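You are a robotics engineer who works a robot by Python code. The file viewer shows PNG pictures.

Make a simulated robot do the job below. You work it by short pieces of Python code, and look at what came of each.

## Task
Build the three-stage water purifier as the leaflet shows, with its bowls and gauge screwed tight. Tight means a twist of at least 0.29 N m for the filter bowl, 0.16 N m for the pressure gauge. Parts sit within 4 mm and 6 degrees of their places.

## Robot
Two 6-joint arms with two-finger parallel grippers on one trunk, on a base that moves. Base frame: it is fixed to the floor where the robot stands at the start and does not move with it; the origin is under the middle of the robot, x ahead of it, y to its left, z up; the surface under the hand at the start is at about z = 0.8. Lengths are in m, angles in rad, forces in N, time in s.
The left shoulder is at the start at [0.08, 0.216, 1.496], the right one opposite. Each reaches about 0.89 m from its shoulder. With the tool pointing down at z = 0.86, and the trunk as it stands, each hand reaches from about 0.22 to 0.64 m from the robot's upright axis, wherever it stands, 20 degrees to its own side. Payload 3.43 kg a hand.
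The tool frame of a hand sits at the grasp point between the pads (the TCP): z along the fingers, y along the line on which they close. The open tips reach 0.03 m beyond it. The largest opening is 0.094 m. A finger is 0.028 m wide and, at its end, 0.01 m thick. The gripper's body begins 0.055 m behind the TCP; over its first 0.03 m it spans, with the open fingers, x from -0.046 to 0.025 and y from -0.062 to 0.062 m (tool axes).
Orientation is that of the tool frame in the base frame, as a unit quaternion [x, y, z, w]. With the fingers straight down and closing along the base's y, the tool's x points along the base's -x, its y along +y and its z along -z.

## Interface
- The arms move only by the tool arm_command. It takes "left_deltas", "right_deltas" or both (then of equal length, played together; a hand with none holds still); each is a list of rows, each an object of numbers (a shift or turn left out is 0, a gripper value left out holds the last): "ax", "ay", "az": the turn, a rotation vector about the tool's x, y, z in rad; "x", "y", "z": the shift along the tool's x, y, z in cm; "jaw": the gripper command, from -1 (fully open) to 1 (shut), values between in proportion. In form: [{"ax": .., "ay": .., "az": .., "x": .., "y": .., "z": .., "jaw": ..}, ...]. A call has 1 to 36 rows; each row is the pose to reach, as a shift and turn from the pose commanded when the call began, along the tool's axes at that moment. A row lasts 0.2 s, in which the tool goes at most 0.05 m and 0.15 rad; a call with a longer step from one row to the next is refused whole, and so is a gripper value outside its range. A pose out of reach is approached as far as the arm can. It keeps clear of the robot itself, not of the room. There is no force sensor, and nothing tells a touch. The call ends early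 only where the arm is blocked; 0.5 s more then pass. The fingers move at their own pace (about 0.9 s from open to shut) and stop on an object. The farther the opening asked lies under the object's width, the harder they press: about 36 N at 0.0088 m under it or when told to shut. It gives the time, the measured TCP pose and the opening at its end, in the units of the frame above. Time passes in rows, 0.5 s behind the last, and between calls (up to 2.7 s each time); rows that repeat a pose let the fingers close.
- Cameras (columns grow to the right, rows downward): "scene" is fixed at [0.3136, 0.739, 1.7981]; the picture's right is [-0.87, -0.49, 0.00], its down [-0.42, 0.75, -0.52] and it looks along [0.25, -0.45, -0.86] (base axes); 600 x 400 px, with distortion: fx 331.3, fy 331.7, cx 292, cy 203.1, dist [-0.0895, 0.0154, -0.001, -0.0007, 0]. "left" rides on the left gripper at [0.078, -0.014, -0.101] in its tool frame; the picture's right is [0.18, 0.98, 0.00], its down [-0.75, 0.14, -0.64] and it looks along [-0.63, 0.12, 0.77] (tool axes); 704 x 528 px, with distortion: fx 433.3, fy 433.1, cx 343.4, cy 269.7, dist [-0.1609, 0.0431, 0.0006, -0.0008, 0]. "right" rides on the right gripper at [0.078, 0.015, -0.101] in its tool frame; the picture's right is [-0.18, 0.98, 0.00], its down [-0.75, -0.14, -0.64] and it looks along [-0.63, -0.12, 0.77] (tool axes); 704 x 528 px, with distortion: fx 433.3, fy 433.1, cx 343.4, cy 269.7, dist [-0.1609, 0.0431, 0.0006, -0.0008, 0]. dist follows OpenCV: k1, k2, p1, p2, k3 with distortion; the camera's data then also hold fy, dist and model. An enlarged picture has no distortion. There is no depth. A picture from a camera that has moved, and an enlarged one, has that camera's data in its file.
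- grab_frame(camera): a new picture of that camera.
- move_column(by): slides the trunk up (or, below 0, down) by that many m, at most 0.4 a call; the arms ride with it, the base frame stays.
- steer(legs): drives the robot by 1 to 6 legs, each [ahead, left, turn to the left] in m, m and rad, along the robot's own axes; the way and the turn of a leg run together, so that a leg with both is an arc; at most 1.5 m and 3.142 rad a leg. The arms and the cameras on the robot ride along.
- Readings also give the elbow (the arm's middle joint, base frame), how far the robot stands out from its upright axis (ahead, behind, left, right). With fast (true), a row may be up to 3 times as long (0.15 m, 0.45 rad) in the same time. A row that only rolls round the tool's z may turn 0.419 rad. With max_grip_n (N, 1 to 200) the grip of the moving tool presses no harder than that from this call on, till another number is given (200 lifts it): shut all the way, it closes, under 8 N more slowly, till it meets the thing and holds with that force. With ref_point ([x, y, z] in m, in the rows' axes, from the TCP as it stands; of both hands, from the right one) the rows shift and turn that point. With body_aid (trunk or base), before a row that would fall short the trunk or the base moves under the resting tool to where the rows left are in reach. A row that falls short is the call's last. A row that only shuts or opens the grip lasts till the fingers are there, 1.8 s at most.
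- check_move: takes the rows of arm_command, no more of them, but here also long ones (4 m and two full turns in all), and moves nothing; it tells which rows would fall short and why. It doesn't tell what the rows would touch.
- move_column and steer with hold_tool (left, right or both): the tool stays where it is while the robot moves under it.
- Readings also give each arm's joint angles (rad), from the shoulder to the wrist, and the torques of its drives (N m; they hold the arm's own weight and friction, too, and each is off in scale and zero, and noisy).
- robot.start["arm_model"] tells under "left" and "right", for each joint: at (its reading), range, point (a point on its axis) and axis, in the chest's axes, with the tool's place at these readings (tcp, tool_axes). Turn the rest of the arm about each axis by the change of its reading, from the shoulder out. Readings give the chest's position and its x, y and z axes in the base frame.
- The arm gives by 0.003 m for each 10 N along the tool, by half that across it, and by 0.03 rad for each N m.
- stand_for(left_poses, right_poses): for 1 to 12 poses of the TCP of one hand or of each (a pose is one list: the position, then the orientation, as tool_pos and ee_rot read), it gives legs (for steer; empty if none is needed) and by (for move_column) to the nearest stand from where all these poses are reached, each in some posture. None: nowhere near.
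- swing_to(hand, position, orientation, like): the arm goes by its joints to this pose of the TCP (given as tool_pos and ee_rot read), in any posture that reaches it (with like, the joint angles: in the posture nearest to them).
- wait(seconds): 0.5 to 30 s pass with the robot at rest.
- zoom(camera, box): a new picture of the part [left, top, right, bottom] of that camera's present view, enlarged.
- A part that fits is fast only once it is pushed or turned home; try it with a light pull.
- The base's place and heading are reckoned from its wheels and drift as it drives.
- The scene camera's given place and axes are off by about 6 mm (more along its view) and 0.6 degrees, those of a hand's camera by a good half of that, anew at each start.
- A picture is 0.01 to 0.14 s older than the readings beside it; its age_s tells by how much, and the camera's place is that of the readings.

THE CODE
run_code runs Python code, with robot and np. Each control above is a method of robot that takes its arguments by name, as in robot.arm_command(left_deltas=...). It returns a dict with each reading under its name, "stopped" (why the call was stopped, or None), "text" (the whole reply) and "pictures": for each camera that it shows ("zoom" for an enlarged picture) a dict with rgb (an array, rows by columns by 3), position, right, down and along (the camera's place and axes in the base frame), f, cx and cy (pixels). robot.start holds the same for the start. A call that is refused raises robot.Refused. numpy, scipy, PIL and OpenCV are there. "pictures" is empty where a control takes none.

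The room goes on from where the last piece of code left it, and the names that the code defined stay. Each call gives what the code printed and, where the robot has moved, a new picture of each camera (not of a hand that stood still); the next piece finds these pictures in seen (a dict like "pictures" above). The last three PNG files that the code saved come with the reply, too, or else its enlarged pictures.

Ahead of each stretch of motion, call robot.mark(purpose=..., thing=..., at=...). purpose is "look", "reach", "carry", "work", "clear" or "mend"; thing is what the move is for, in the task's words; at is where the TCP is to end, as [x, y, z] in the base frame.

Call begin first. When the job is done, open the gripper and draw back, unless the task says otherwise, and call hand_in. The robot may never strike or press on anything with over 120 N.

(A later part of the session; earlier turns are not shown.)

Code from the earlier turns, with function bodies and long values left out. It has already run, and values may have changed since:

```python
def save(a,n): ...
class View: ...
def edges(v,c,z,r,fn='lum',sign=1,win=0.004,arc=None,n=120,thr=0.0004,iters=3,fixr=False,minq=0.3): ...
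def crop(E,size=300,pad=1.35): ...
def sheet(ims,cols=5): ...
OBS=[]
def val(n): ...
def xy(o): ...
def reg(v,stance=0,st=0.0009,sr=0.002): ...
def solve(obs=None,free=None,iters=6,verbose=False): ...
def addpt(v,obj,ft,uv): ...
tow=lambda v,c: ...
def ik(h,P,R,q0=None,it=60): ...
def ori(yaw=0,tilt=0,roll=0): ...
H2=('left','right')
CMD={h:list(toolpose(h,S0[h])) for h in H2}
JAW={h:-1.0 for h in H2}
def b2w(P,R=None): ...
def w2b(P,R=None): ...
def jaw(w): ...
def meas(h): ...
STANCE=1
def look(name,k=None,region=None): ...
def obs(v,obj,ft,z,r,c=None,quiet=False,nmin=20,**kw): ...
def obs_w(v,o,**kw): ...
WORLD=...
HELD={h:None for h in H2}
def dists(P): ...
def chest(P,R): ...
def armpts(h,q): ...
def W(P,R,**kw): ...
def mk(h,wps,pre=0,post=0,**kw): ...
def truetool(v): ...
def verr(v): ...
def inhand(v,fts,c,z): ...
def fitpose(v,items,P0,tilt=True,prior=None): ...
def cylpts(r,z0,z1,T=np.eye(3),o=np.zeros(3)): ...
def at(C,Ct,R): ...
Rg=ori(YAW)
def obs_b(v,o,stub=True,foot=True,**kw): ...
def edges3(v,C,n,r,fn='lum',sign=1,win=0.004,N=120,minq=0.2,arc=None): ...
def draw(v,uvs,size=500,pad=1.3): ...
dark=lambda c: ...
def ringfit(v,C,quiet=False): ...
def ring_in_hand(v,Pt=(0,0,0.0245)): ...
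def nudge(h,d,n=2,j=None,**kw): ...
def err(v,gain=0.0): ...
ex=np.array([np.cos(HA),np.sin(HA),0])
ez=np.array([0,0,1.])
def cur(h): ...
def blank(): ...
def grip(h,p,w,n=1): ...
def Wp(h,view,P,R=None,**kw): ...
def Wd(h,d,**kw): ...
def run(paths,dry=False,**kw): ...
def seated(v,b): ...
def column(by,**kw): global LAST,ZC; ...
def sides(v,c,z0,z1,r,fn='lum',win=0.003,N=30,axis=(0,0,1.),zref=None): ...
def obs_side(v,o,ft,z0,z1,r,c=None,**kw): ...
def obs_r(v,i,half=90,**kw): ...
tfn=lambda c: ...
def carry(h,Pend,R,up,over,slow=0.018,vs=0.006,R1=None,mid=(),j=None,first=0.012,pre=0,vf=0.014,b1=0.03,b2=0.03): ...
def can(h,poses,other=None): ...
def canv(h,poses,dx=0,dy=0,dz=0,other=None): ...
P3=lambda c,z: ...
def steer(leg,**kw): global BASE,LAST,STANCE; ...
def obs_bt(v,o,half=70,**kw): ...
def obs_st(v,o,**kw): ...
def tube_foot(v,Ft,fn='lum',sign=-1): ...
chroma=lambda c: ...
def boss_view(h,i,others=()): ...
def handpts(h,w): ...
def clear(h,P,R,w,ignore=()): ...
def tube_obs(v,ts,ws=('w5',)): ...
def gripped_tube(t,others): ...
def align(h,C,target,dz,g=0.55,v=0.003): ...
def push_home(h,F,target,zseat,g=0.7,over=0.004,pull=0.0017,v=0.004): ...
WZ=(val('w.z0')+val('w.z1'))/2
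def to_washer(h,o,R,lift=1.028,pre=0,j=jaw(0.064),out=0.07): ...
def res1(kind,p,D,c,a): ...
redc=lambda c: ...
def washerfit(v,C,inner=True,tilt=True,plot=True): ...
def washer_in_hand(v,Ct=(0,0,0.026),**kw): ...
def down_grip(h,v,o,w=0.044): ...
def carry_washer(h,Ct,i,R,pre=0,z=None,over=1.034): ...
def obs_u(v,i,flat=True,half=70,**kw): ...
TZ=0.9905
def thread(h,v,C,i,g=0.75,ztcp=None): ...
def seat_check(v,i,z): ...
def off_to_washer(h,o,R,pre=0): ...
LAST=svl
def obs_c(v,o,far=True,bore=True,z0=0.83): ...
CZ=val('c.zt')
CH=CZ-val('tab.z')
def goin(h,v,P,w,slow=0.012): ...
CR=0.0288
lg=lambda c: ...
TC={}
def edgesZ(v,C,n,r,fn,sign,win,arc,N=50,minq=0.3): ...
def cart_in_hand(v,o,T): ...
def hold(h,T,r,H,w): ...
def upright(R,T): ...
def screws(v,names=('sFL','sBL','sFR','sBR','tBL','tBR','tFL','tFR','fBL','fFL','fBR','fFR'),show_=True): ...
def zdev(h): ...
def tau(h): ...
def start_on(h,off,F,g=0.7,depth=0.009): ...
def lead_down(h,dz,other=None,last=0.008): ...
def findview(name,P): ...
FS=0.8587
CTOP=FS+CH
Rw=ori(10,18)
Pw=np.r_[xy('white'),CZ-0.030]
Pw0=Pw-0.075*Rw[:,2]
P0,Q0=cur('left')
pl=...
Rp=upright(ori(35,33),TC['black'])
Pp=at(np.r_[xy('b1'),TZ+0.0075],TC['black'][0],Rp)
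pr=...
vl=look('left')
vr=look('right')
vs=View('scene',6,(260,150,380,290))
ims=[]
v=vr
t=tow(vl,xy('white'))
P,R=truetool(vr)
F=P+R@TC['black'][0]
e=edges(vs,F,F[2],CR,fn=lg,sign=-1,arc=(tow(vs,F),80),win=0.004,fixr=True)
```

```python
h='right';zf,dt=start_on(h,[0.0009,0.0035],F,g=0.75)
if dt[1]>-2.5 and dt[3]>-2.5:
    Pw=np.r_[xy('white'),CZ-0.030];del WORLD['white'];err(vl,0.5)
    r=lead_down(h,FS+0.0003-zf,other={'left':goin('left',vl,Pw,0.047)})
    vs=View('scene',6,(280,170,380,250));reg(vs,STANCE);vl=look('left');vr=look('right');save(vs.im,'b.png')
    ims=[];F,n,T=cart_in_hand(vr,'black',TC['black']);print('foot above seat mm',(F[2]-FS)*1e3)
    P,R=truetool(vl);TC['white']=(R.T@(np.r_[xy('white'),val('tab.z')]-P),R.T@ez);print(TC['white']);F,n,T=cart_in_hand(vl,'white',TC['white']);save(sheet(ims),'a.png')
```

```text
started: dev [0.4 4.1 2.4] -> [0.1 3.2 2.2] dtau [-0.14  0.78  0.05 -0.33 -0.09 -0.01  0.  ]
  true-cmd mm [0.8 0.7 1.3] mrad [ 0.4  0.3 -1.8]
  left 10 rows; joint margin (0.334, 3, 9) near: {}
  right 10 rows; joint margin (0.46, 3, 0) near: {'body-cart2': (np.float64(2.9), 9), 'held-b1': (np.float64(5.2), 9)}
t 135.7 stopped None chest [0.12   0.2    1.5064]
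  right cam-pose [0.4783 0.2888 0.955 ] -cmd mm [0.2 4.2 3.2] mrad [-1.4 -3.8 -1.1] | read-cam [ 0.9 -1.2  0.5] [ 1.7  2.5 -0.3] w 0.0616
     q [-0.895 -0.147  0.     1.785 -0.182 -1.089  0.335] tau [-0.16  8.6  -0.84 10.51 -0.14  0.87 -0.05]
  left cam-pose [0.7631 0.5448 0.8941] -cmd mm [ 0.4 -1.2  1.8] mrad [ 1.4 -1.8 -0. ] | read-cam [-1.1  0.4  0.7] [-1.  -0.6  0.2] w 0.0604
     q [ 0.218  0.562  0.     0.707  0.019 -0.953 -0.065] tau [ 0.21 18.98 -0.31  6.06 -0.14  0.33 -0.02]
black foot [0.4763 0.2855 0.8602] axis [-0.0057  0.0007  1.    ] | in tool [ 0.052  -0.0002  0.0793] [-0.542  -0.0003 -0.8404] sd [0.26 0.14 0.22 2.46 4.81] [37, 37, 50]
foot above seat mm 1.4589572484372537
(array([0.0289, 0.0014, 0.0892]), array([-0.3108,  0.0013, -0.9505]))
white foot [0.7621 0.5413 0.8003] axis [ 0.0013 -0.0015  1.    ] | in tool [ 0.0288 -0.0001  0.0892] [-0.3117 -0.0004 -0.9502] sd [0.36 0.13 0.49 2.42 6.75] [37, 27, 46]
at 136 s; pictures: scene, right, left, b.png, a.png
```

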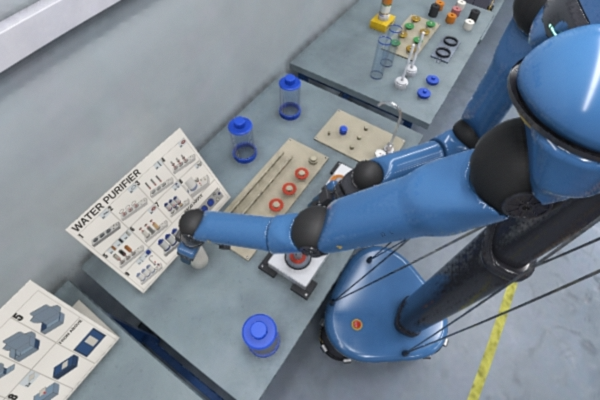

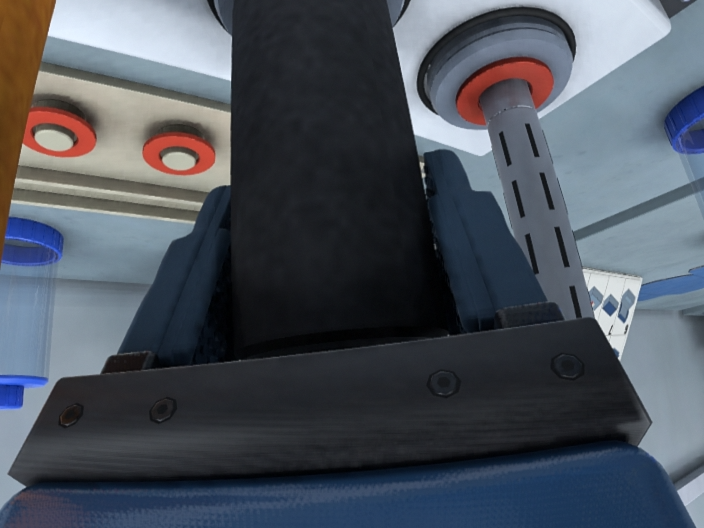

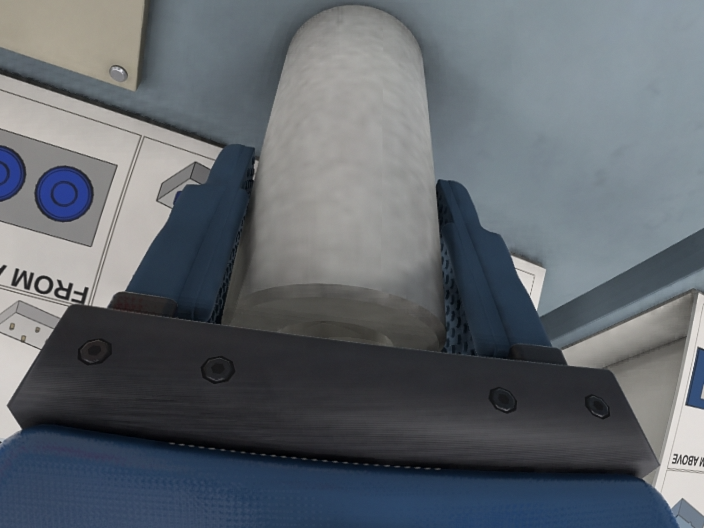

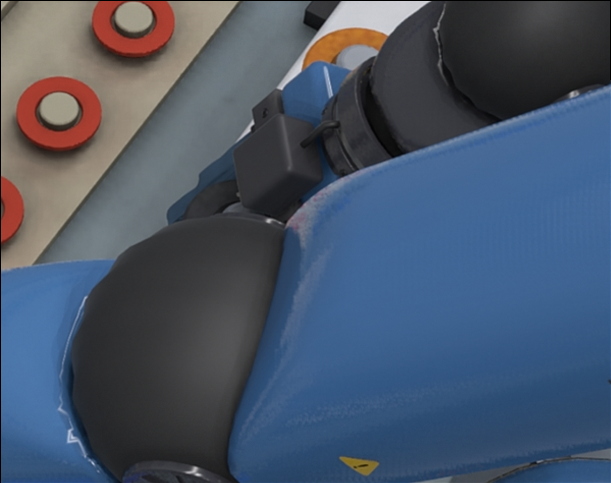

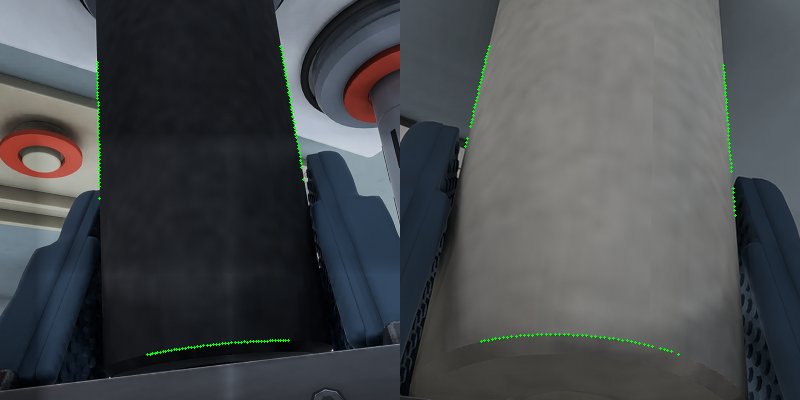

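```python
# refuse paths on which the palm, camera or arm comes within 4 mm of anything
def guard(paths,lim=0.004):
    for h,path in paths.items():
        q=np.array(LAST[h+'_joint angles'])
        for k,(P,R,j) in enumerate(path):
            q,e,mg=ik(h,*chest(P,R),q0=q,it=20);Pw,Rw=b2w(P,R);hp=handpts(h,0.05)
            for n,pts,r_ in(('body',hp['body']@Rw.T+Pw,0),('cam',hp['cam']@Rw.T+Pw,0),('arm',armpts(h,q),0.056)):
                for o,d in dists(pts).items():
                    if d.min()-r_<lim and k>0:raise RuntimeError('too close: %s %s %s row %d %.1f mm; nothing moved'%(h,n,o,k,(d.min()-r_)*1e3))
_run2=run
def run(paths,lim=0.004,**kw):
    if not kw.get('dry'):guard(paths,lim)
    return _run2(paths,**kw)
robot.mark(purpose='clear',thing='black cartridge',at=(CMD['right'][0]+[0,0,0.07]).tolist())
r=run({'right':[(CMD['right'][0],CMD['right'][1],jaw(0.078))]*2},quiet=True,lim=0.002);HELD['right']=None
vr=look('right');ims=[];obs_r(vr,0,half=70);obs_w(vr,'w2');obs_w(vr,'w3');solve();err(vr,0.6)
P,R=truetool(vr);F,n,T_=cart_in_hand(vr,'black',(R.T@(np.r_[xy('b1'),FS]-P),R.T@ez));print('black above seat mm',(F[2]-FS)*1e3)
WORLD['cart1']=(*xy('b1'),CR,0.8,CTOP)
TC['white']=(np.array([0.0288,0.0,0.0892]),np.array([-0.3112,0.0004,-0.9503]));hold('left',TC['white'],CR,CH,0.061)
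Rp=upright(ori(-5,18),TC['white']);Pp=at(np.r_[xy('b0'),TZ+0.0075],TC['white'][0],Rp);P0,Q0=cur('left')
pl=mk('left',[W(P0+0.01*ez,Q0,v=0.01,blend=0.003),W(P0+0.07*ez-0.005*ex,Q0,blend=0.04),W([0.58,0.45,1.112],Rp,blend=0.05),W(Pp+0.019*ez,Rp,blend=0.012),W(Pp+0.009*ez,Rp),W(Pp,Rp,v=0.005)])
P0,Q0=cur('right');Pw=np.r_[xy('w4'),WZ+0.0255]
pr=mk('right',[W(P0+0.035*ez-0.01*Q0[:,2],Q0,v=0.02),W(P0+0.085*ez-0.02*Q0[:,2],Q0,blend=0.025),W([0.60,0.17,1.035],ori(8,10),blend=0.06,jaw=jaw(0.064)),W(Pw+0.10*ez,Rg,blend=0.04),W(Pw+0.034*ez,Rg),W(Pw+0.017*ez,Rg,v=0.006)])
robot.mark(purpose='carry',thing='white cartridge',at=w2b(Pp-0.14*ez).tolist())
r=run({'left':pl,'right':pr});vl=look('left');vr=look('right');vs=View('scene',6,(250,170,370,290));reg(vs,STANCE);save(vl.im[:600],'a.png');save(vs.im,'b.png')
```

```text
right r0 rout d mm [-1.6  1.6] r 0.0416 n 120 rms 0.07
  right w2 wout d mm [3.7 2.6] r 0.0254 n 72 rms 0.13
  right w3 wout d mm [3.7 1.3] r 0.0255 n 51 rms 0.09
solved 510 rms mm 0.113 bad [('v2', 'sFL', 'tool', 0.45), ('v24', 'w4', 'wout', 0.41)]
  true-cmd mm [1.1 2.6 2.3] mrad [-1.5 -1.5 -4.6]
black foot [0.477  0.2837 0.8583] axis [0.0025 0.0022 1.    ] | in tool [ 0.0526 -0.0002  0.08  ] [-0.5468 -0.0025 -0.8373] sd [0.27 0.14 0.21 2.43 4.82] [40, 40, 50]
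black above seat mm -0.38964176977163145
  left 18 rows; joint margin (0.093, 5, 10) near: {'held-table': (np.float64(0.4), 0)}
  right 18 rows; joint margin (0.262, 5, 8) near: {'finger-cart1': (np.float64(9.4), 0), 'finger-w4': (np.float64(9.7), 17)}
t 141.0 stopped None chest [0.1204 0.1998 1.5064]
  left cam-pose [0.4868 0.3955 1.093 ] -cmd mm [-0.2 -0.9  1.3] mrad [-1.4  2.6  2.6] | read-cam [-0.1  1.3 -0.2] [1.9 0.3 1.1] w 0.0604
     q [-0.079 -0.269  0.     2.409  0.005 -1.827 -0.014] tau [ 0.84  3.8  -0.2   5.83  0.01  0.48 -0.08]
  right cam-pose [0.6317 0.0995 0.8622] -cmd mm [-1.3  1.1 -0.6] mrad [-2.4 -3.   4.4] | read-cam [ 1.2 -1.2  0.2] [ 0.3  1.1 -1.6] w 0.0637
     q [-0.248  0.3    0.     1.056 -0.003 -1.354  0.339] tau [-0.02 15.64 -0.26  8.2   0.1  -0.1  -0.09]
at 141 s; pictures: scene, right, left, a.png, b.png
```

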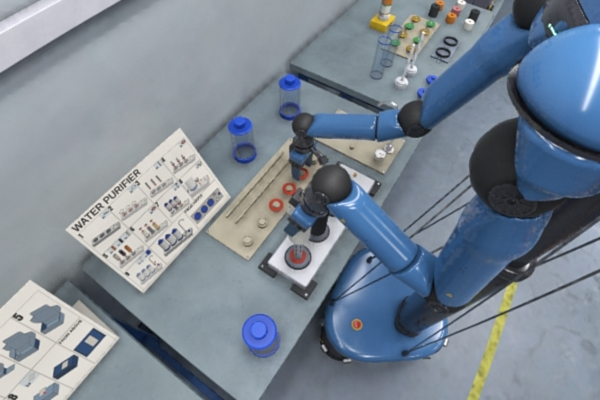

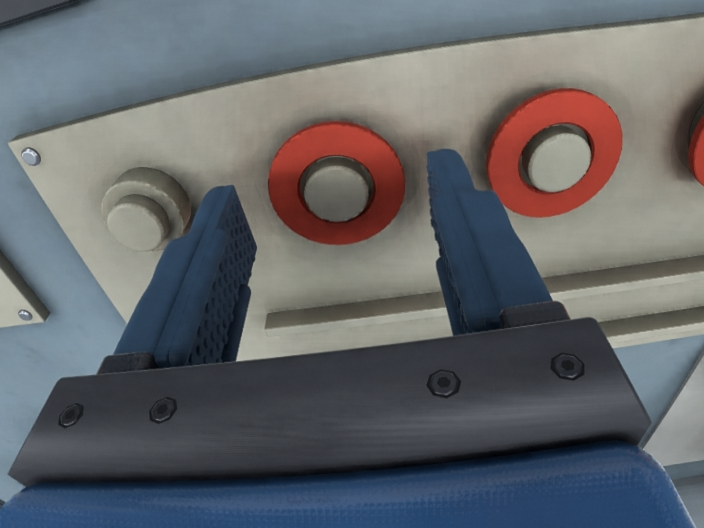

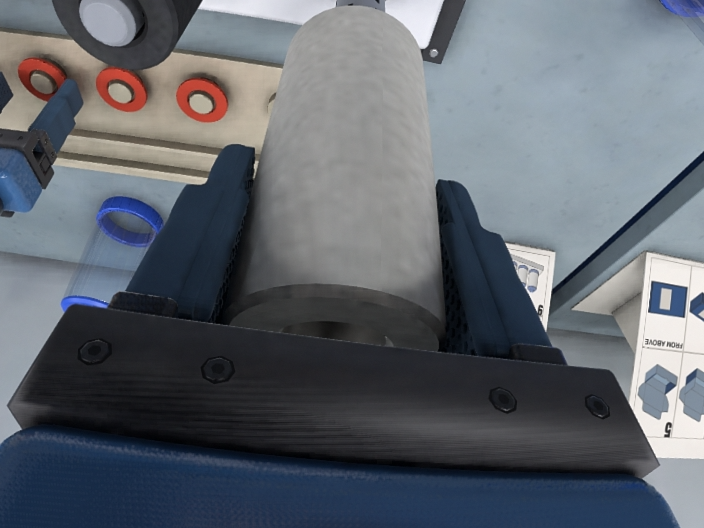

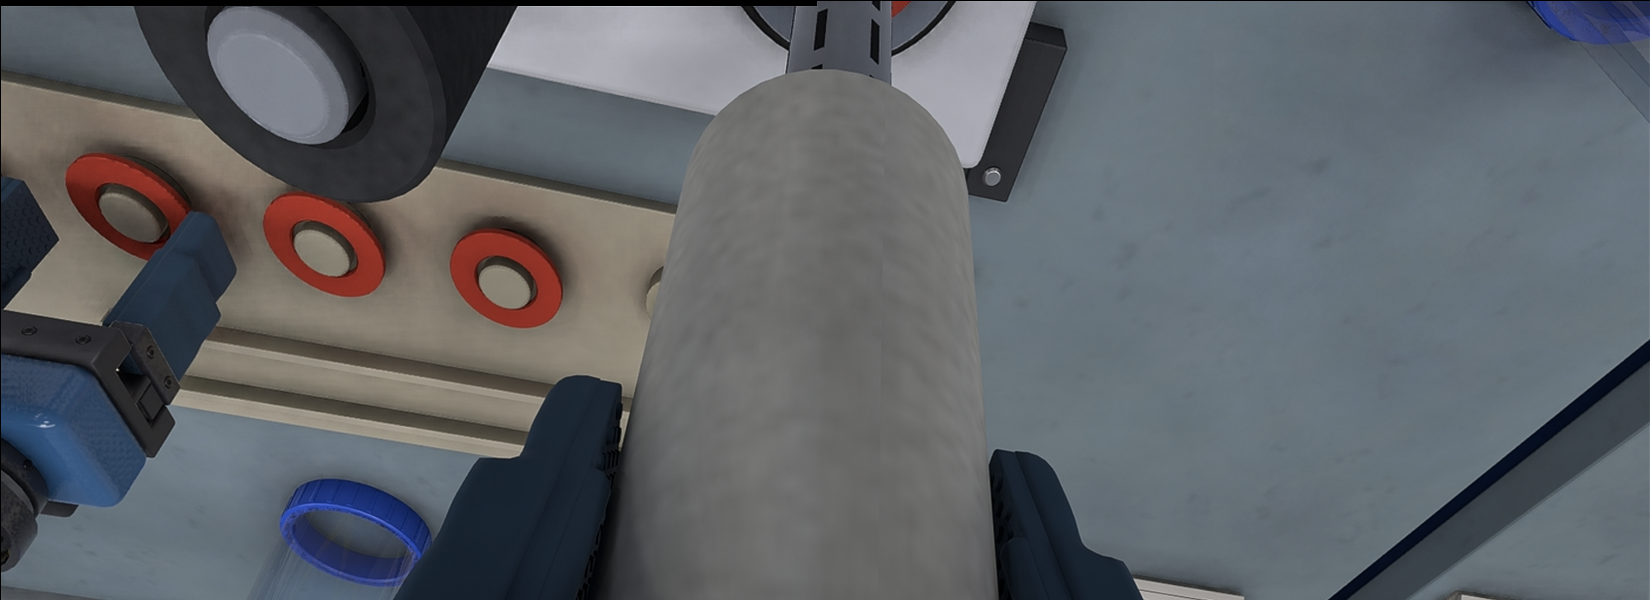

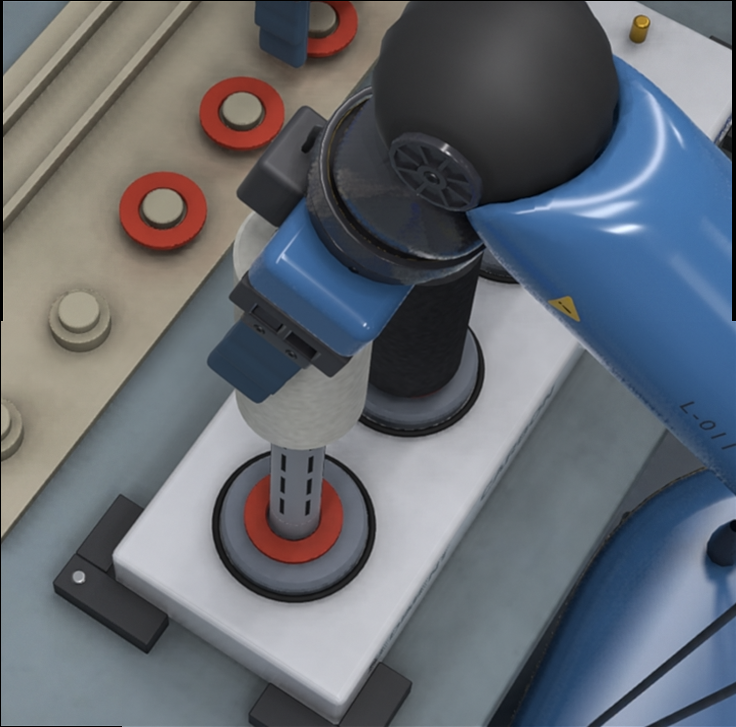

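```python
ims=[];v=vl
for o in('w2','w3'):obs_w(v,o)
addpt(v,'fBL','fix',(992.5,177.5));obs(v,'u1','uflat',val('u.zt'),0.0096,sign=0,arc=(tow(v,xy('u1')),100),win=0.0018)
obs(v,'r0','rout',val('r.z'),0.042,fn=dark,sign=-1,win=0.003)
obs_w(vr,'w4');obs_w(vr,'w3');solve();verr(vl);err(vl);err(vr)
F,n,T=cart_in_hand(vl,'white',TC['white']);P,R=truetool(vl);F=P+R@TC['white'][0];print('foot',F,'off',(F[:2]-xy('b0'))*1e3,'axis',R@TC['white'][1])
e=edges(vl,F,F[2],CR,fn='yel',sign=1,arc=(tow(vl,F),80),win=0.004,fixr=True);ims.append(crop(e,250));print('foot rim says',(e['c']-xy('b0'))*1e3)
e=edges(vs,F,F[2],CR,fn='yel',sign=1,arc=(tow(vs,F),80),win=0.004,fixr=True);ims.append(crop(e,250));print('scene says',(e['c']-xy('b0'))*1e3)
save(sheet(ims,5),'a.png')
```

```text
left w2 wout d mm [ 0.9 -0.5] r 0.0257 n 96 rms 0.22
  left w3 wout d mm [ 0.9 -0.8] r 0.0258 n 95 rms 0.18
  left u1 uflat d mm [ 0.7 -0.6] r 0.0098 n 116 rms 0.12
  left r0 rout d mm [ 0.2 -0.5] r 0.0416 n 21 rms 0.09
  right w4 wout d mm [-0.1  0.9] r 0.0255 n 103 rms 0.20
  right w3 wout d mm [0.2 1.7] r 0.0254 n 83 rms 0.12
solved 522 rms mm 0.118 bad [('v2', 'sFL', 'tool', 0.46)]
  view err mm/mrad [-0.1 -0.  -0.3  2.3 -0.6 -2. ]
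  true-cmd mm [-0.3 -1.   1.1] mrad [0.9 2.1 0.6]
  true-cmd mm [-0.6  0.2 -0.9] mrad [-2.8 -3.3  3.9]
white foot [0.4859 0.3925 0.9999] axis [-0.0085 -0.0021  1.    ] | in tool [ 0.028  -0.0001  0.0887] [-0.3013 -0.0018 -0.9535] sd [0.5  0.08 0.62 1.23 8.92] [34, 17, 50]
foot [0.4853 0.3926 0.9991] off [-0.4164 -0.9521] axis [ 0.0021 -0.0009  1.    ]
foot rim says [ 0.0774 -1.042 ]
scene says [-0.2888 -0.9493]
at 141 s; pictures: a.png
```

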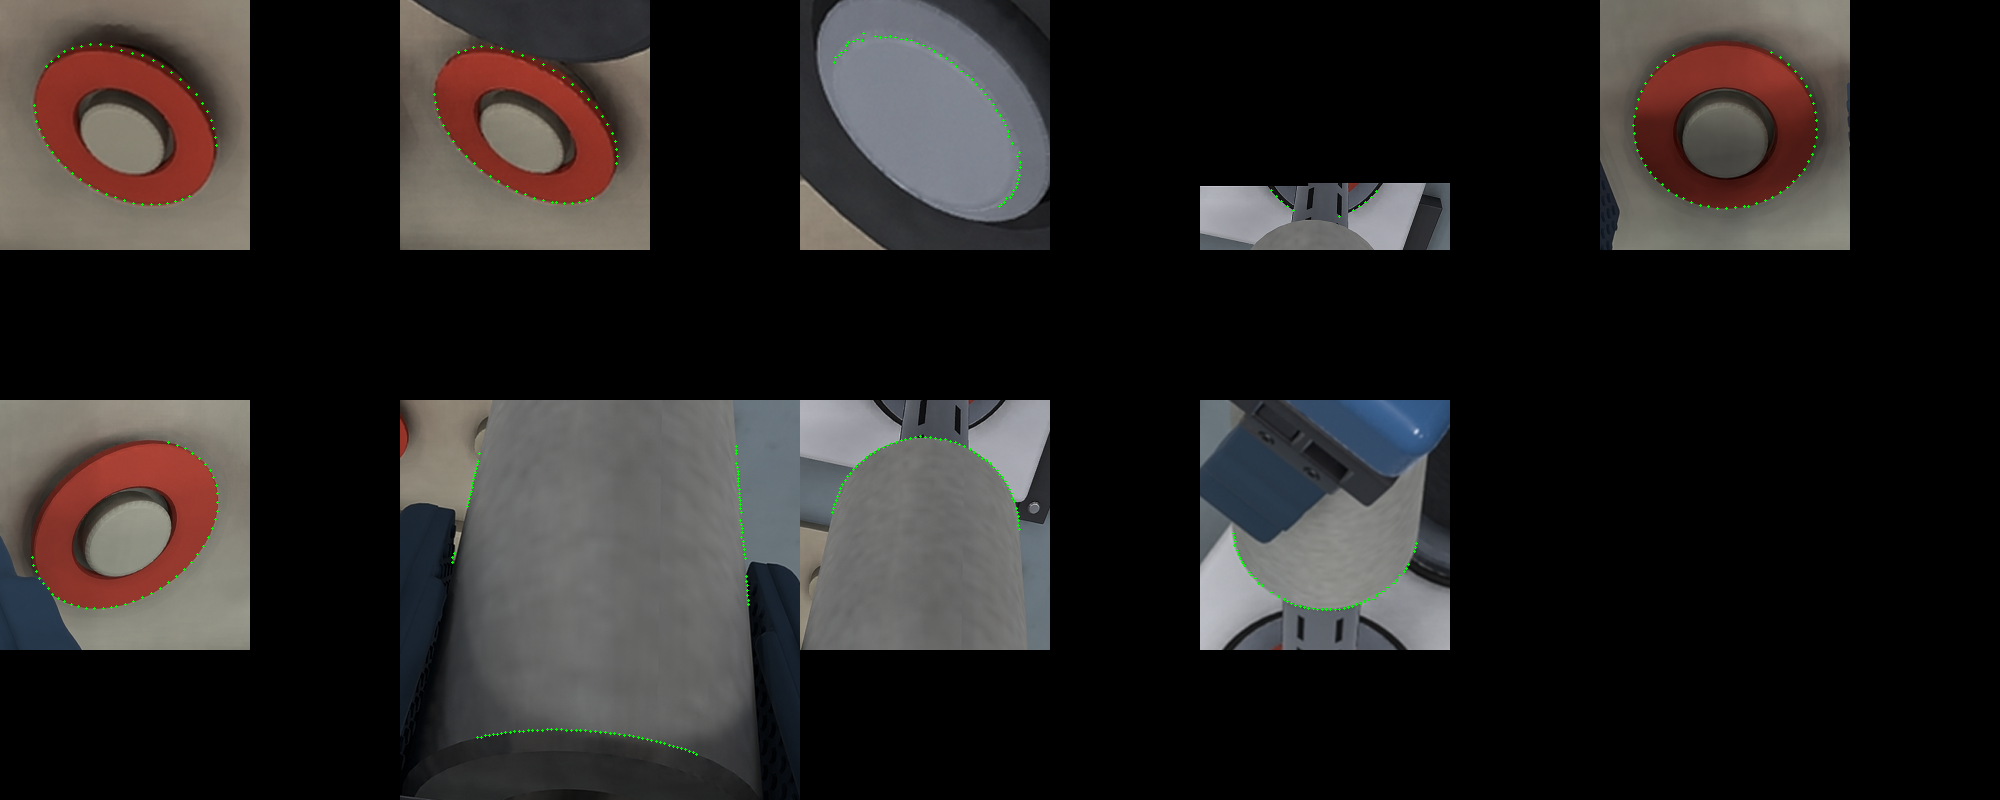

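```python
h='left';zf,dt=start_on(h,[-0.0003,-0.001],F,g=0.7)
if dt[1]>-2.5 and dt[3]>-2.5:
    err(vr,0.5)
    r=lead_down(h,FS-0.0003-zf,other={'right':down_grip('right',vr,'w4')})
    vl=look('left');vr=look('right');ims=[];obs_w(vr,'w3');obs_w(vl,'w2');obs_r(vl,1);obs_r(vl,0);solve();err(vl);ims=[]
    F,n,T=cart_in_hand(vl,'white',TC['white']);print('foot above seat mm',(F[2]-FS)*1e3);Cr,n,Ctr=washer_in_hand(vr);save(sheet(ims),'a.png')
```

```text
started: dev [-0.3 -0.3  1.2] -> [-0.8 -1.3  0.7] dtau [ 0.2  -0.11  1.    0.79 -0.06 -0.02  0.04]
  true-cmd mm [-0.6  0.2 -0.9] mrad [-2.8 -3.3  3.9]
  left 10 rows; joint margin (0.224, 3, 0) near: {'held-b0': (np.float64(5.8), 9)}
  right 10 rows; joint margin (0.615, 3, 2) near: {'finger-w3': (np.float64(9.0), 2), 'finger-table': (np.float64(9.4), 2)}
t 144.7 stopped None chest [0.1202 0.1999 1.5064]
  left cam-pose [0.4881 0.3959 0.9537] -cmd mm [ 0.9 -1.3  2.6] mrad [-1.6  2.2  1.1] | read-cam [-1.8 -0.1 -2.1] [ 0.1 -1.1  2.3] w 0.0604
     q [-0.075 -0.358  0.     2.025  0.007 -1.354 -0.021] tau [ 1.07  2.61 -0.22  6.39 -0.1   0.46 -0.06]
  right cam-pose [0.6324 0.099  0.8457] -cmd mm [-0.8  0.7  0.2] mrad [3.9 4.3 2.7] | read-cam [ 0.7 -0.1  1.7] [ 3.5 -0.9  0.1] w 0.049
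     q [-0.244  0.326  0.     0.965  0.005 -1.293  0.333] tau [-0.05 17.19 -0.34  7.46  0.13  0.11 -0.09]
  right w3 wout d mm [-0.8  0.6] r 0.0251 n 82 rms 0.10
  left w2 wout d mm [4.2 1.5] r 0.0289 n 48 rms 0.20
  left r1 rout d mm [ 0.8 -1.8] r 0.0428 n 44 rms 0.04
  left r0 rout d mm [ 1.2 -0.7] r 0.0421 n 61 rms 0.03
solved 534 rms mm 0.118 bad [('v2', 'sFL', 'tool', 0.45)]
  true-cmd mm [ 0.4 -0.8  1.9] mrad [-0.4  3.5  0.2]
white foot [0.4859 0.3934 0.8594] axis [ 0.0047 -0.0007  1.    ] | in tool [ 0.0289 -0.0001  0.089 ] [-0.3125 -0.0006 -0.9499] sd [0.36 0.06 0.47 1.04 6.75] [34, 26, 50]
foot above seat mm 0.7330459133505496
  res [(0.04, 0.21), (-0.09, 0.17)]
right washer [0.6314 0.0949 0.8202] axis [-0.0225 -0.0074  0.9997] in tool [-0.0006 -0.0005  0.0263]
at 145 s; pictures: scene, right, left, a.png
```

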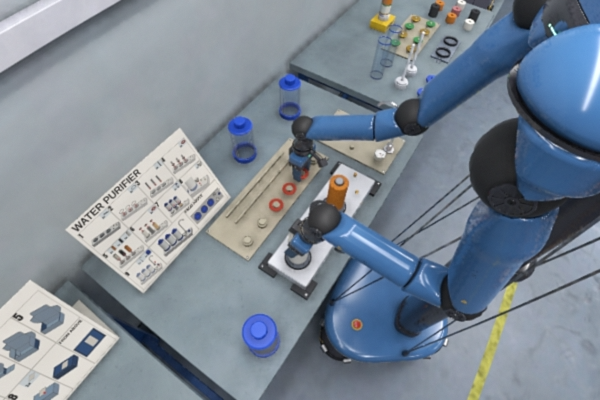

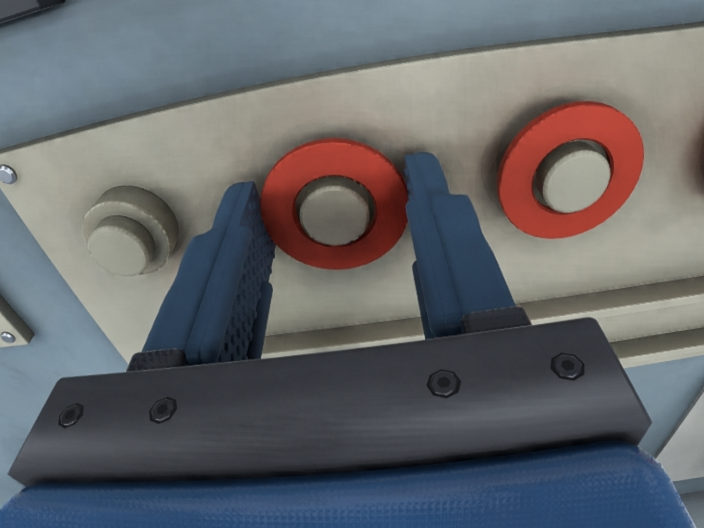

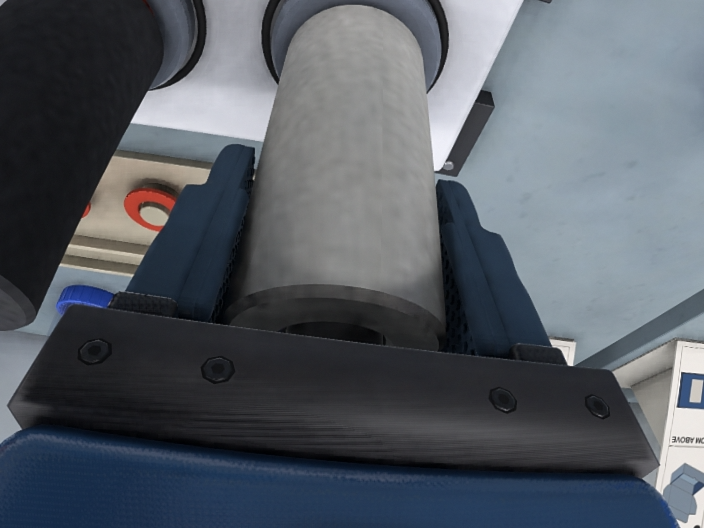

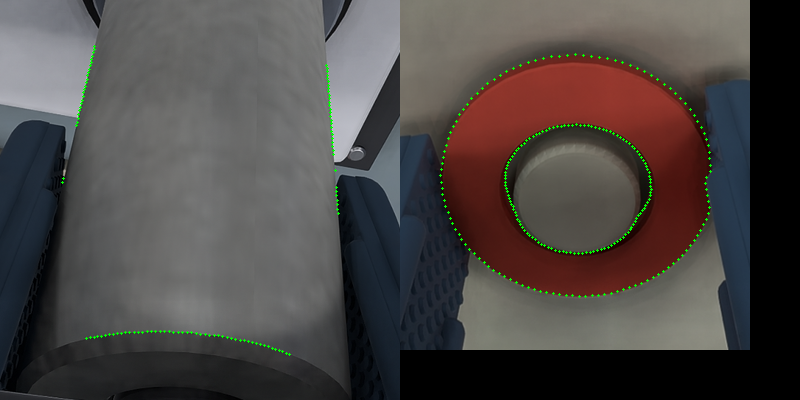

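```python
OBS[:]=[o for o in OBS if not(o['v'] is vl and o['feat']=='wout')]
robot.mark(purpose='clear',thing='white cartridge',at=(CMD['left'][0]+[0,0,0.07]).tolist())
r=run({'left':[(CMD['left'][0],CMD['left'][1],jaw(0.078))]*2},quiet=True);HELD['left']=None;WORLD['cart0']=(*xy('b0'),CR,0.8,CTOP)
CMD['left'][0]=CMD['left'][0]+[0,-0.0004,0.0008]
P0,Q0=cur('left');Pw=np.r_[xy('w2'),WZ+0.0255]
pl=mk('left',[W(P0+0.035*ez-0.005*Q0[:,2],Q0,v=0.025),W(P0+0.08*ez-0.005*Q0[:,2],Q0,blend=0.02),W([0.60,0.33,1.03],ori(-5,5),blend=0.05,jaw=jaw(0.064)),W(Pw+0.10*ez,Rg,blend=0.04),W(Pw+0.034*ez,Rg),W(Pw+0.017*ez,Rg,v=0.006)])
pr,Pp=carry_washer('right',Ctr,2,Rg,over=1.033)
robot.mark(purpose='carry',thing='upper washer, orange cartridge',at=w2b(Pp-0.01*ez).tolist())
r=run({'left':pl,'right':pr});vl=look('left');vr=look('right');save(vr.im,'b.png')
ims=[];obs_w(vl,'w2');obs_w(vl,'w3');obs_r(vr,2,half=100);obs_r(vr,1,half=50);obs_u(vr,2,flat=False);obs_u(vr,1);solve();err(vl);err(vr)
Cr,n,Ctr=washer_in_hand(vr,Ctr);print('off',(Cr[:2]-xy('u2'))*1e3,(Cr[:2]-xy('b2'))*1e3,'height',Cr[2]-TZ);save(sheet(ims,5),'a.png')
```

```text
left 16 rows; joint margin (0.183, 5, 5) near: {'finger-cart0': (np.float64(9.9), 0), 'finger-w2': (np.float64(9.8), 15)}
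  right 16 rows; joint margin (0.017, 5, 11) near: {'finger-tube2': (np.float64(11.5), 15), 'finger-cart2': (np.float64(9.8), 15), 'held-cart2': (np.float64(12.0), 15)}
  arms apart (0.009, 'arm', 'body', 12)
t 149.0 stopped None chest [0.1202 0.1998 1.5064]
  left cam-pose [0.6472 0.2558 0.8619] -cmd mm [ 0.8 -2.  -0.9] mrad [0.4 0.7 3.3] | read-cam [-1.   1.3 -0.2] [ 1.7  1.3 -0.4] w 0.0642
     q [-0.353  0.422  0.     0.869 -0.002 -1.292  0.26 ] tau [ 0.4  16.36  0.39  5.77 -0.12 -0.18 -0.05]
  right cam-pose [0.4679 0.1779 1.022 ] -cmd mm [-0.5  0.3  0.7] mrad [6.4 1.9 5.5] | read-cam [ 0.3 -0.6  1. ] [-0.3 -0.2 -0.7] w 0.049
     q [-0.609 -0.045  0.     2.     0.007 -1.955  0.702] tau [ 0.05  9.1  -0.56  8.9   0.11  0.02 -0.12]
  left w2 wout d mm [ 0.9 -0.5] r 0.0255 n 110 rms 0.20
  left w3 wout d mm [ 1.  -0.4] r 0.0258 n 87 rms 0.20
  right r2 rout d mm [-1.1  0.7] r 0.0418 n 120 rms 0.03
  right r1 rout d mm [-1.3  0.5] r 0.0418 n 103 rms 0.03
  right u2 ush d mm [-0.8  0.4] r 0.0124 n 120 rms 0.02
  right u1 uflat d mm [-1.3  0. ] r 0.0097 n 96 rms 0.15
solved 546 rms mm 0.117 bad [('v2', 'sFL', 'tool', 0.45), ('v78', 'fBL', 'fix', 0.8)]
  true-cmd mm [ 0.2 -1.6 -0.8] mrad [1.5 1.5 3.2]
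  true-cmd mm [ 0.3 -0.   1.1] mrad [4.8 1.6 3.7]
  res [(0.11, 0.14), (-0.22, 0.22)]
right washer [0.4671 0.1742 0.9957] axis [-0.0134 -0.0218  0.9997] in tool [-0.0006 -0.0006  0.0267]
off [ 0.8115 -0.2526] [ 0.3474 -0.0344] height 0.005245254774146391
at 149 s; pictures: scene, right, left, b.png, a.png
```

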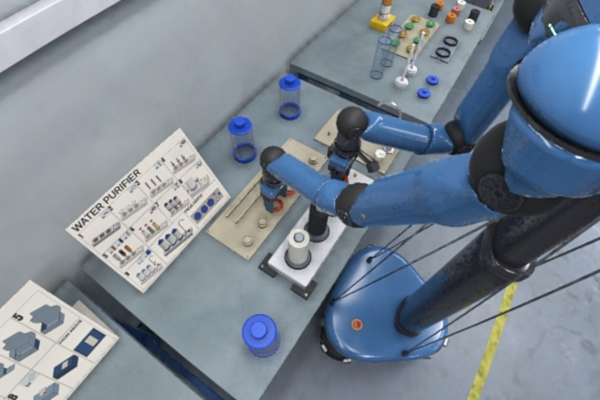

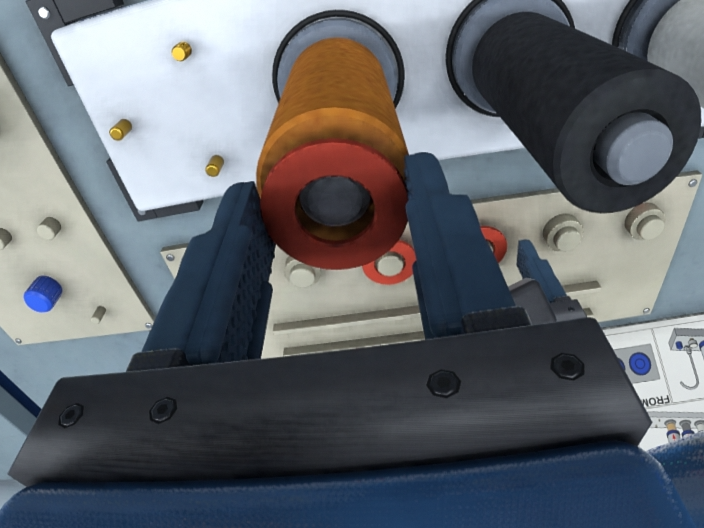

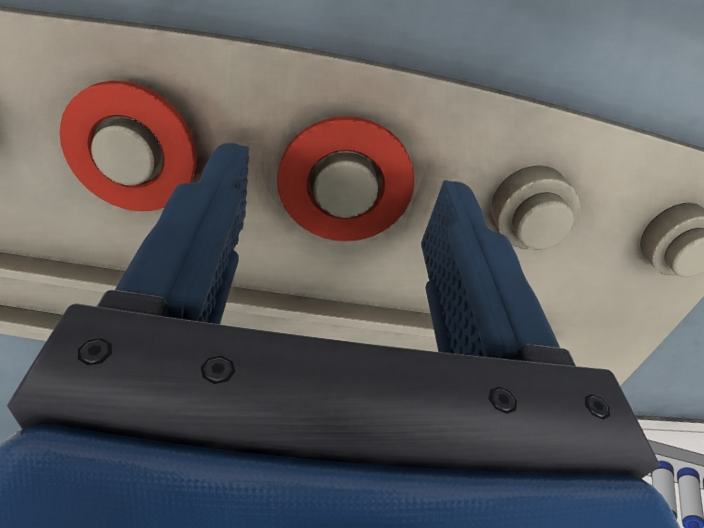

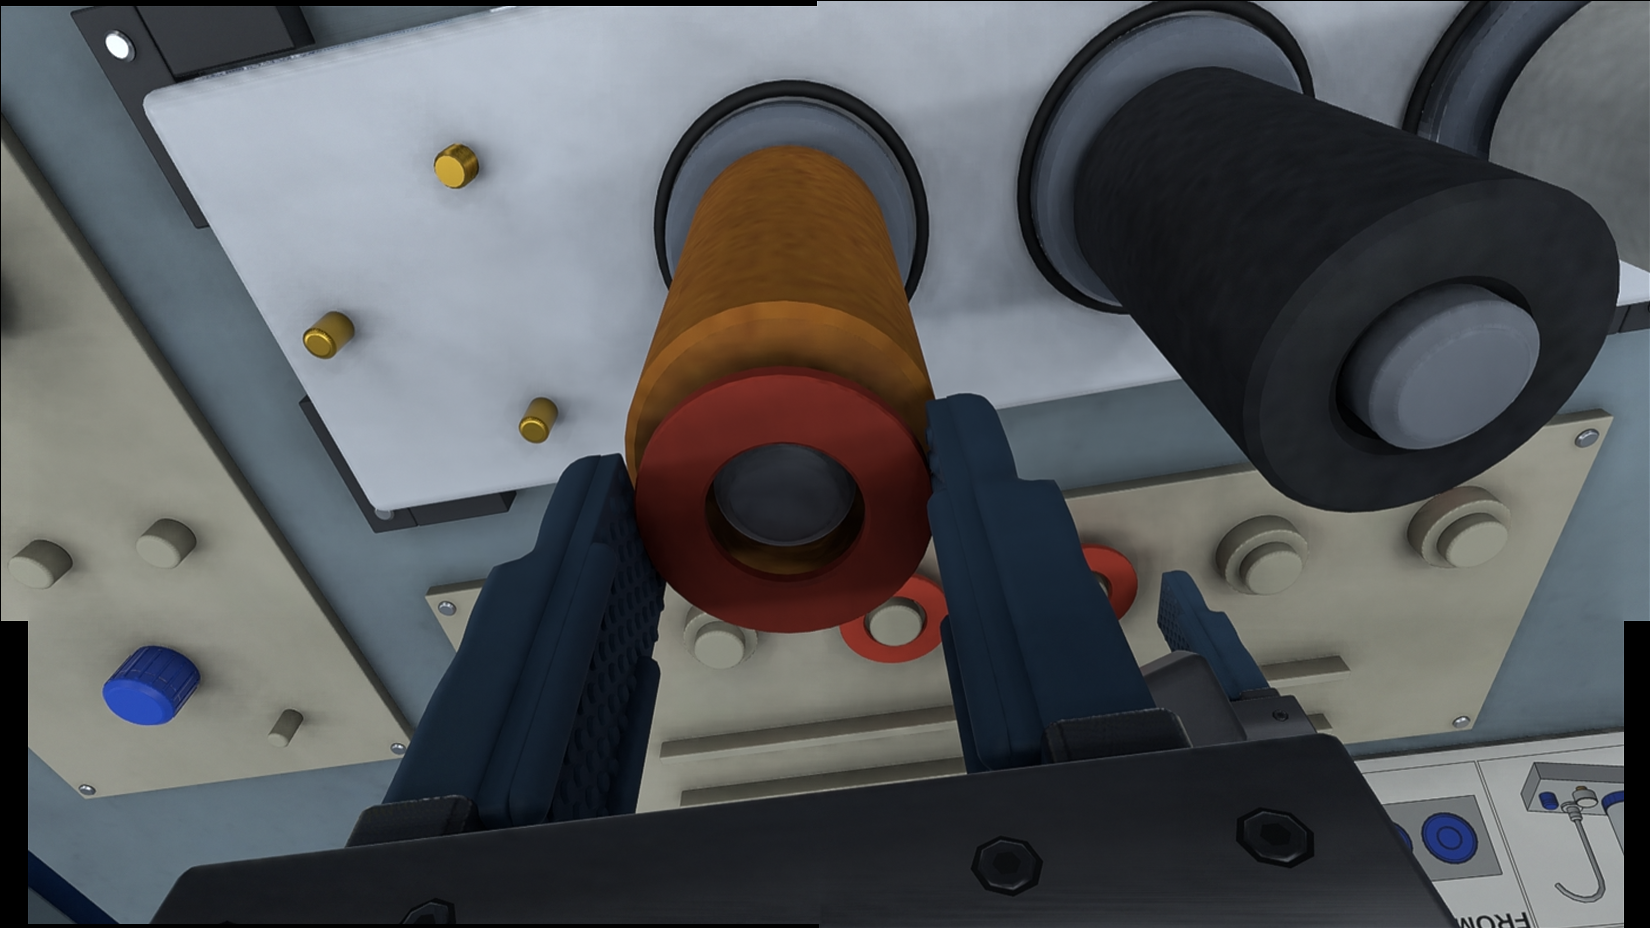

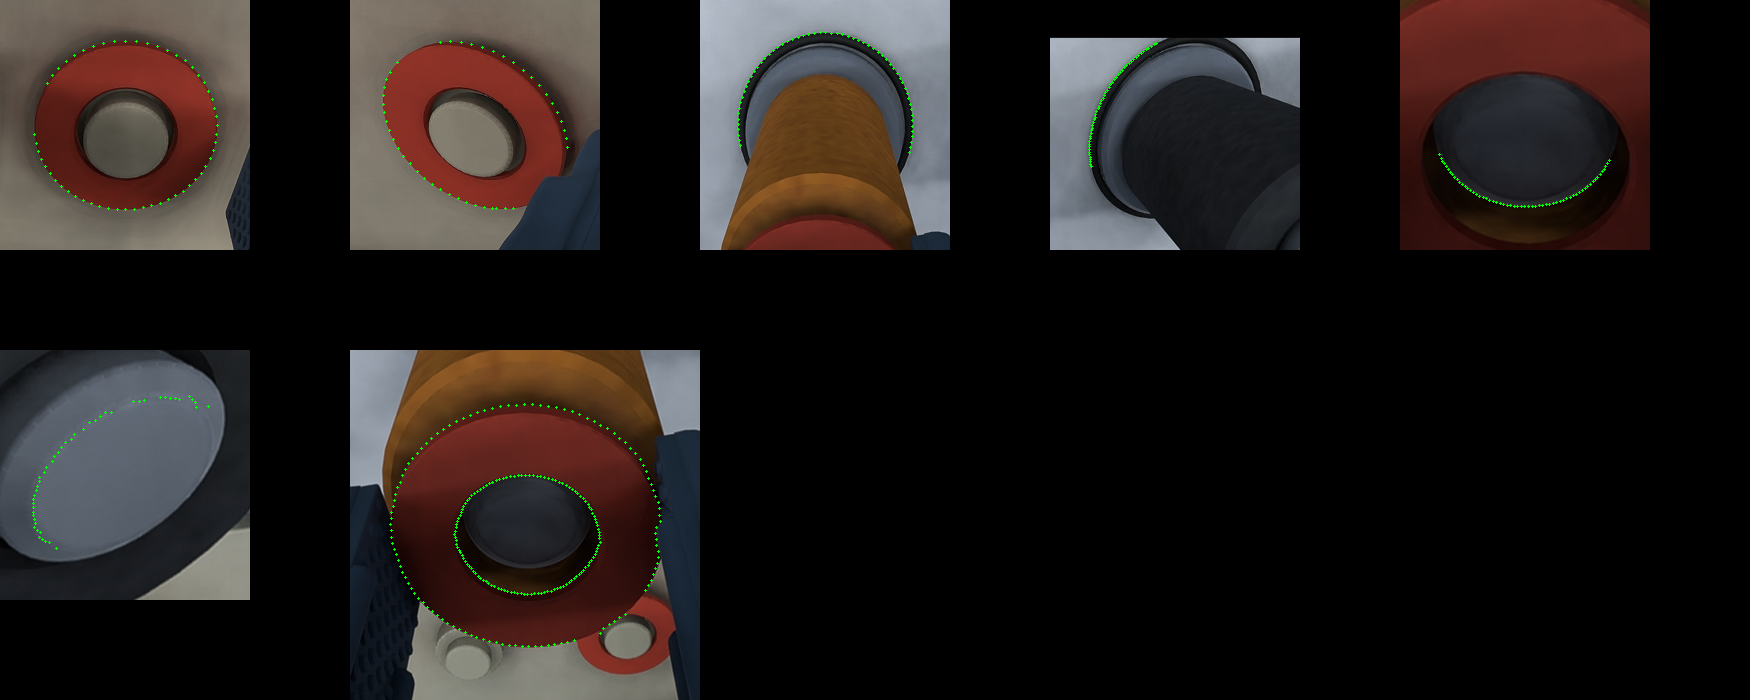

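```python
from scipy.spatial.distance import cdist
_guard=guard
def guard(paths,lim=0.004):
    _guard(paths,lim);A={}
    for h in H2:
        q=np.array(LAST[h+'_joint angles']);A[h]=[]
        for P,R,j in paths.get(h) or [(CMD[h][0],CMD[h][1],JAW[h])]:
            q,e,mg=ik(h,*chest(P,R),q0=q,it=20);Pw,Rw=b2w(P,R);pts=np.vstack([p_[::7] for p_ in handpts(h,0.0471*(1-j)).values()]+([HELD[h]['pts'][::2]] if HELD[h] else []))
            A[h].append([(pts@Rw.T+Pw,0),(armpts(h,q),0.056)])
    ds=[min(cdist(p,p2).min()-r-r2 for p,r in A['left'][min(k,len(A['left'])-1)] for p2,r2 in A['right'][min(k,len(A['right'])-1)]) for k in range(max(map(len,A.values())))]
    if min(ds)<min(0.02,ds[0]-0.004):raise RuntimeError('arms too close %.1f mm at row %d; nothing moved'%(min(ds)*1e3,np.argmin(ds)))
def set_washer(h,v,C,i,g=0.7):
    c=(xy('b%d'%i)+xy('u%d'%i))/2;d=np.r_[(c-C[:2])*g,0];dz=CTOP+0.0303-truetool(v)[0][2]
    return mk(h,[Wd(h,d-0.0015*ez,v=0.002,blend=0.001),Wd(h,d+dz*ez,v=0.003)])
def top_check(v,i,Ct):
    C,n,_=washer_in_hand(v,Ct,inner=False);off=C[:2]-xy('b%d'%i);print('  off',off*1e3,'above seat mm',(C[2]-CTOP-0.0016)*1e3);return np.linalg.norm(off)<0.003 and C[2]<TZ-0.001
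err(vl,0.5)
r=run({'right':set_washer('right',vr,Cr,2),'left':down_grip('left',vl,'w2')})
vl=look('left');vr=look('right');ims=[];obs_w(vl,'w3');obs_r(vr,2,half=100);obs_r(vr,1,half=50);obs_u(vr,1);solve();err(vr);ims=[]
ok=top_check(vr,2,Ctr);C,n,Ct=washer_in_hand(vl);save(sheet(ims,5),'a.png');print(ok)
```

```text
true-cmd mm [ 0.2 -1.6 -0.8] mrad [1.5 1.5 3.2]
  left 4 rows; joint margin (0.408, 3, 2) near: {'finger-w3': (np.float64(9.1), 2), 'finger-table': (np.float64(9.4), 2)}
  right 4 rows; joint margin (0.06, 5, 0) near: {'finger-tube2': (np.float64(11.3), 1), 'finger-cart2': (np.float64(-0.8), 3), 'held-cart2': (np.float64(1.3), 3)}
  arms apart (0.01, 'arm', 'body', 0)
t 150.6 stopped None chest [0.1202 0.1999 1.5064]
  right cam-pose [0.4677 0.1774 1.0132] -cmd mm [-0.3 -0.3  2.5] mrad [1.8 0.7 4.1] | read-cam [ 1.5  0.2 -1.6] [ 2.2 -0.9  0.7] w 0.049
     q [-0.609 -0.052  0.     1.979  0.005 -1.925  0.702] tau [ 0.14  8.56 -1.05  7.35  0.24  0.05 -0.12]
  left cam-pose [0.6478 0.2579 0.8449] -cmd mm [ 1.4 -0.2 -0.6] mrad [-0.2 -0.1  1.4] | read-cam [-2.1  2.1 -1.3] [ 1.4 -0.8 -0.1] w 0.0491
     q [-0.347  0.456  0.     0.756 -0.002 -1.211  0.255] tau [ 0.56 17.03  0.45  5.28 -0.07 -0.13 -0.09]
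  left w3 wout d mm [ 1.7 -1.8] r 0.0254 n 82 rms 0.08
  right r2 rout d mm [-1.  -0.1] r 0.0418 n 120 rms 0.03
  right r1 rout d mm [-1.2 -0.2] r 0.0418 n 105 rms 0.03
  right u1 uflat d mm [-1.3  0. ] r 0.0097 n 101 rms 0.13
solved 558 rms mm 0.117 bad [('v2', 'sFL', 'tool', 0.45), ('v36', 't2', 'tflat', 0.33), ('v78', 'fBL', 'fix', 0.81)]
  true-cmd mm [ 0.8 -0.3  2.6] mrad [2.  1.8 3.5]
  res [(-0.0, 0.08)]
right washer [0.4669 0.1741 0.9868] axis [-0.0246 -0.0162  0.9996] in tool [-0.0003 -0.0005  0.0265]
  off [ 0.1937 -0.1784] above seat mm 3.637163869560191
  res [(0.07, 0.18), (-0.13, 0.28)]
left washer [0.6453 0.2553 0.8218] axis [-0.0085 -0.0363  0.9993] in tool [-0.0002  0.      0.0228]
True
at 151 s; pictures: scene, right, left, a.png
```

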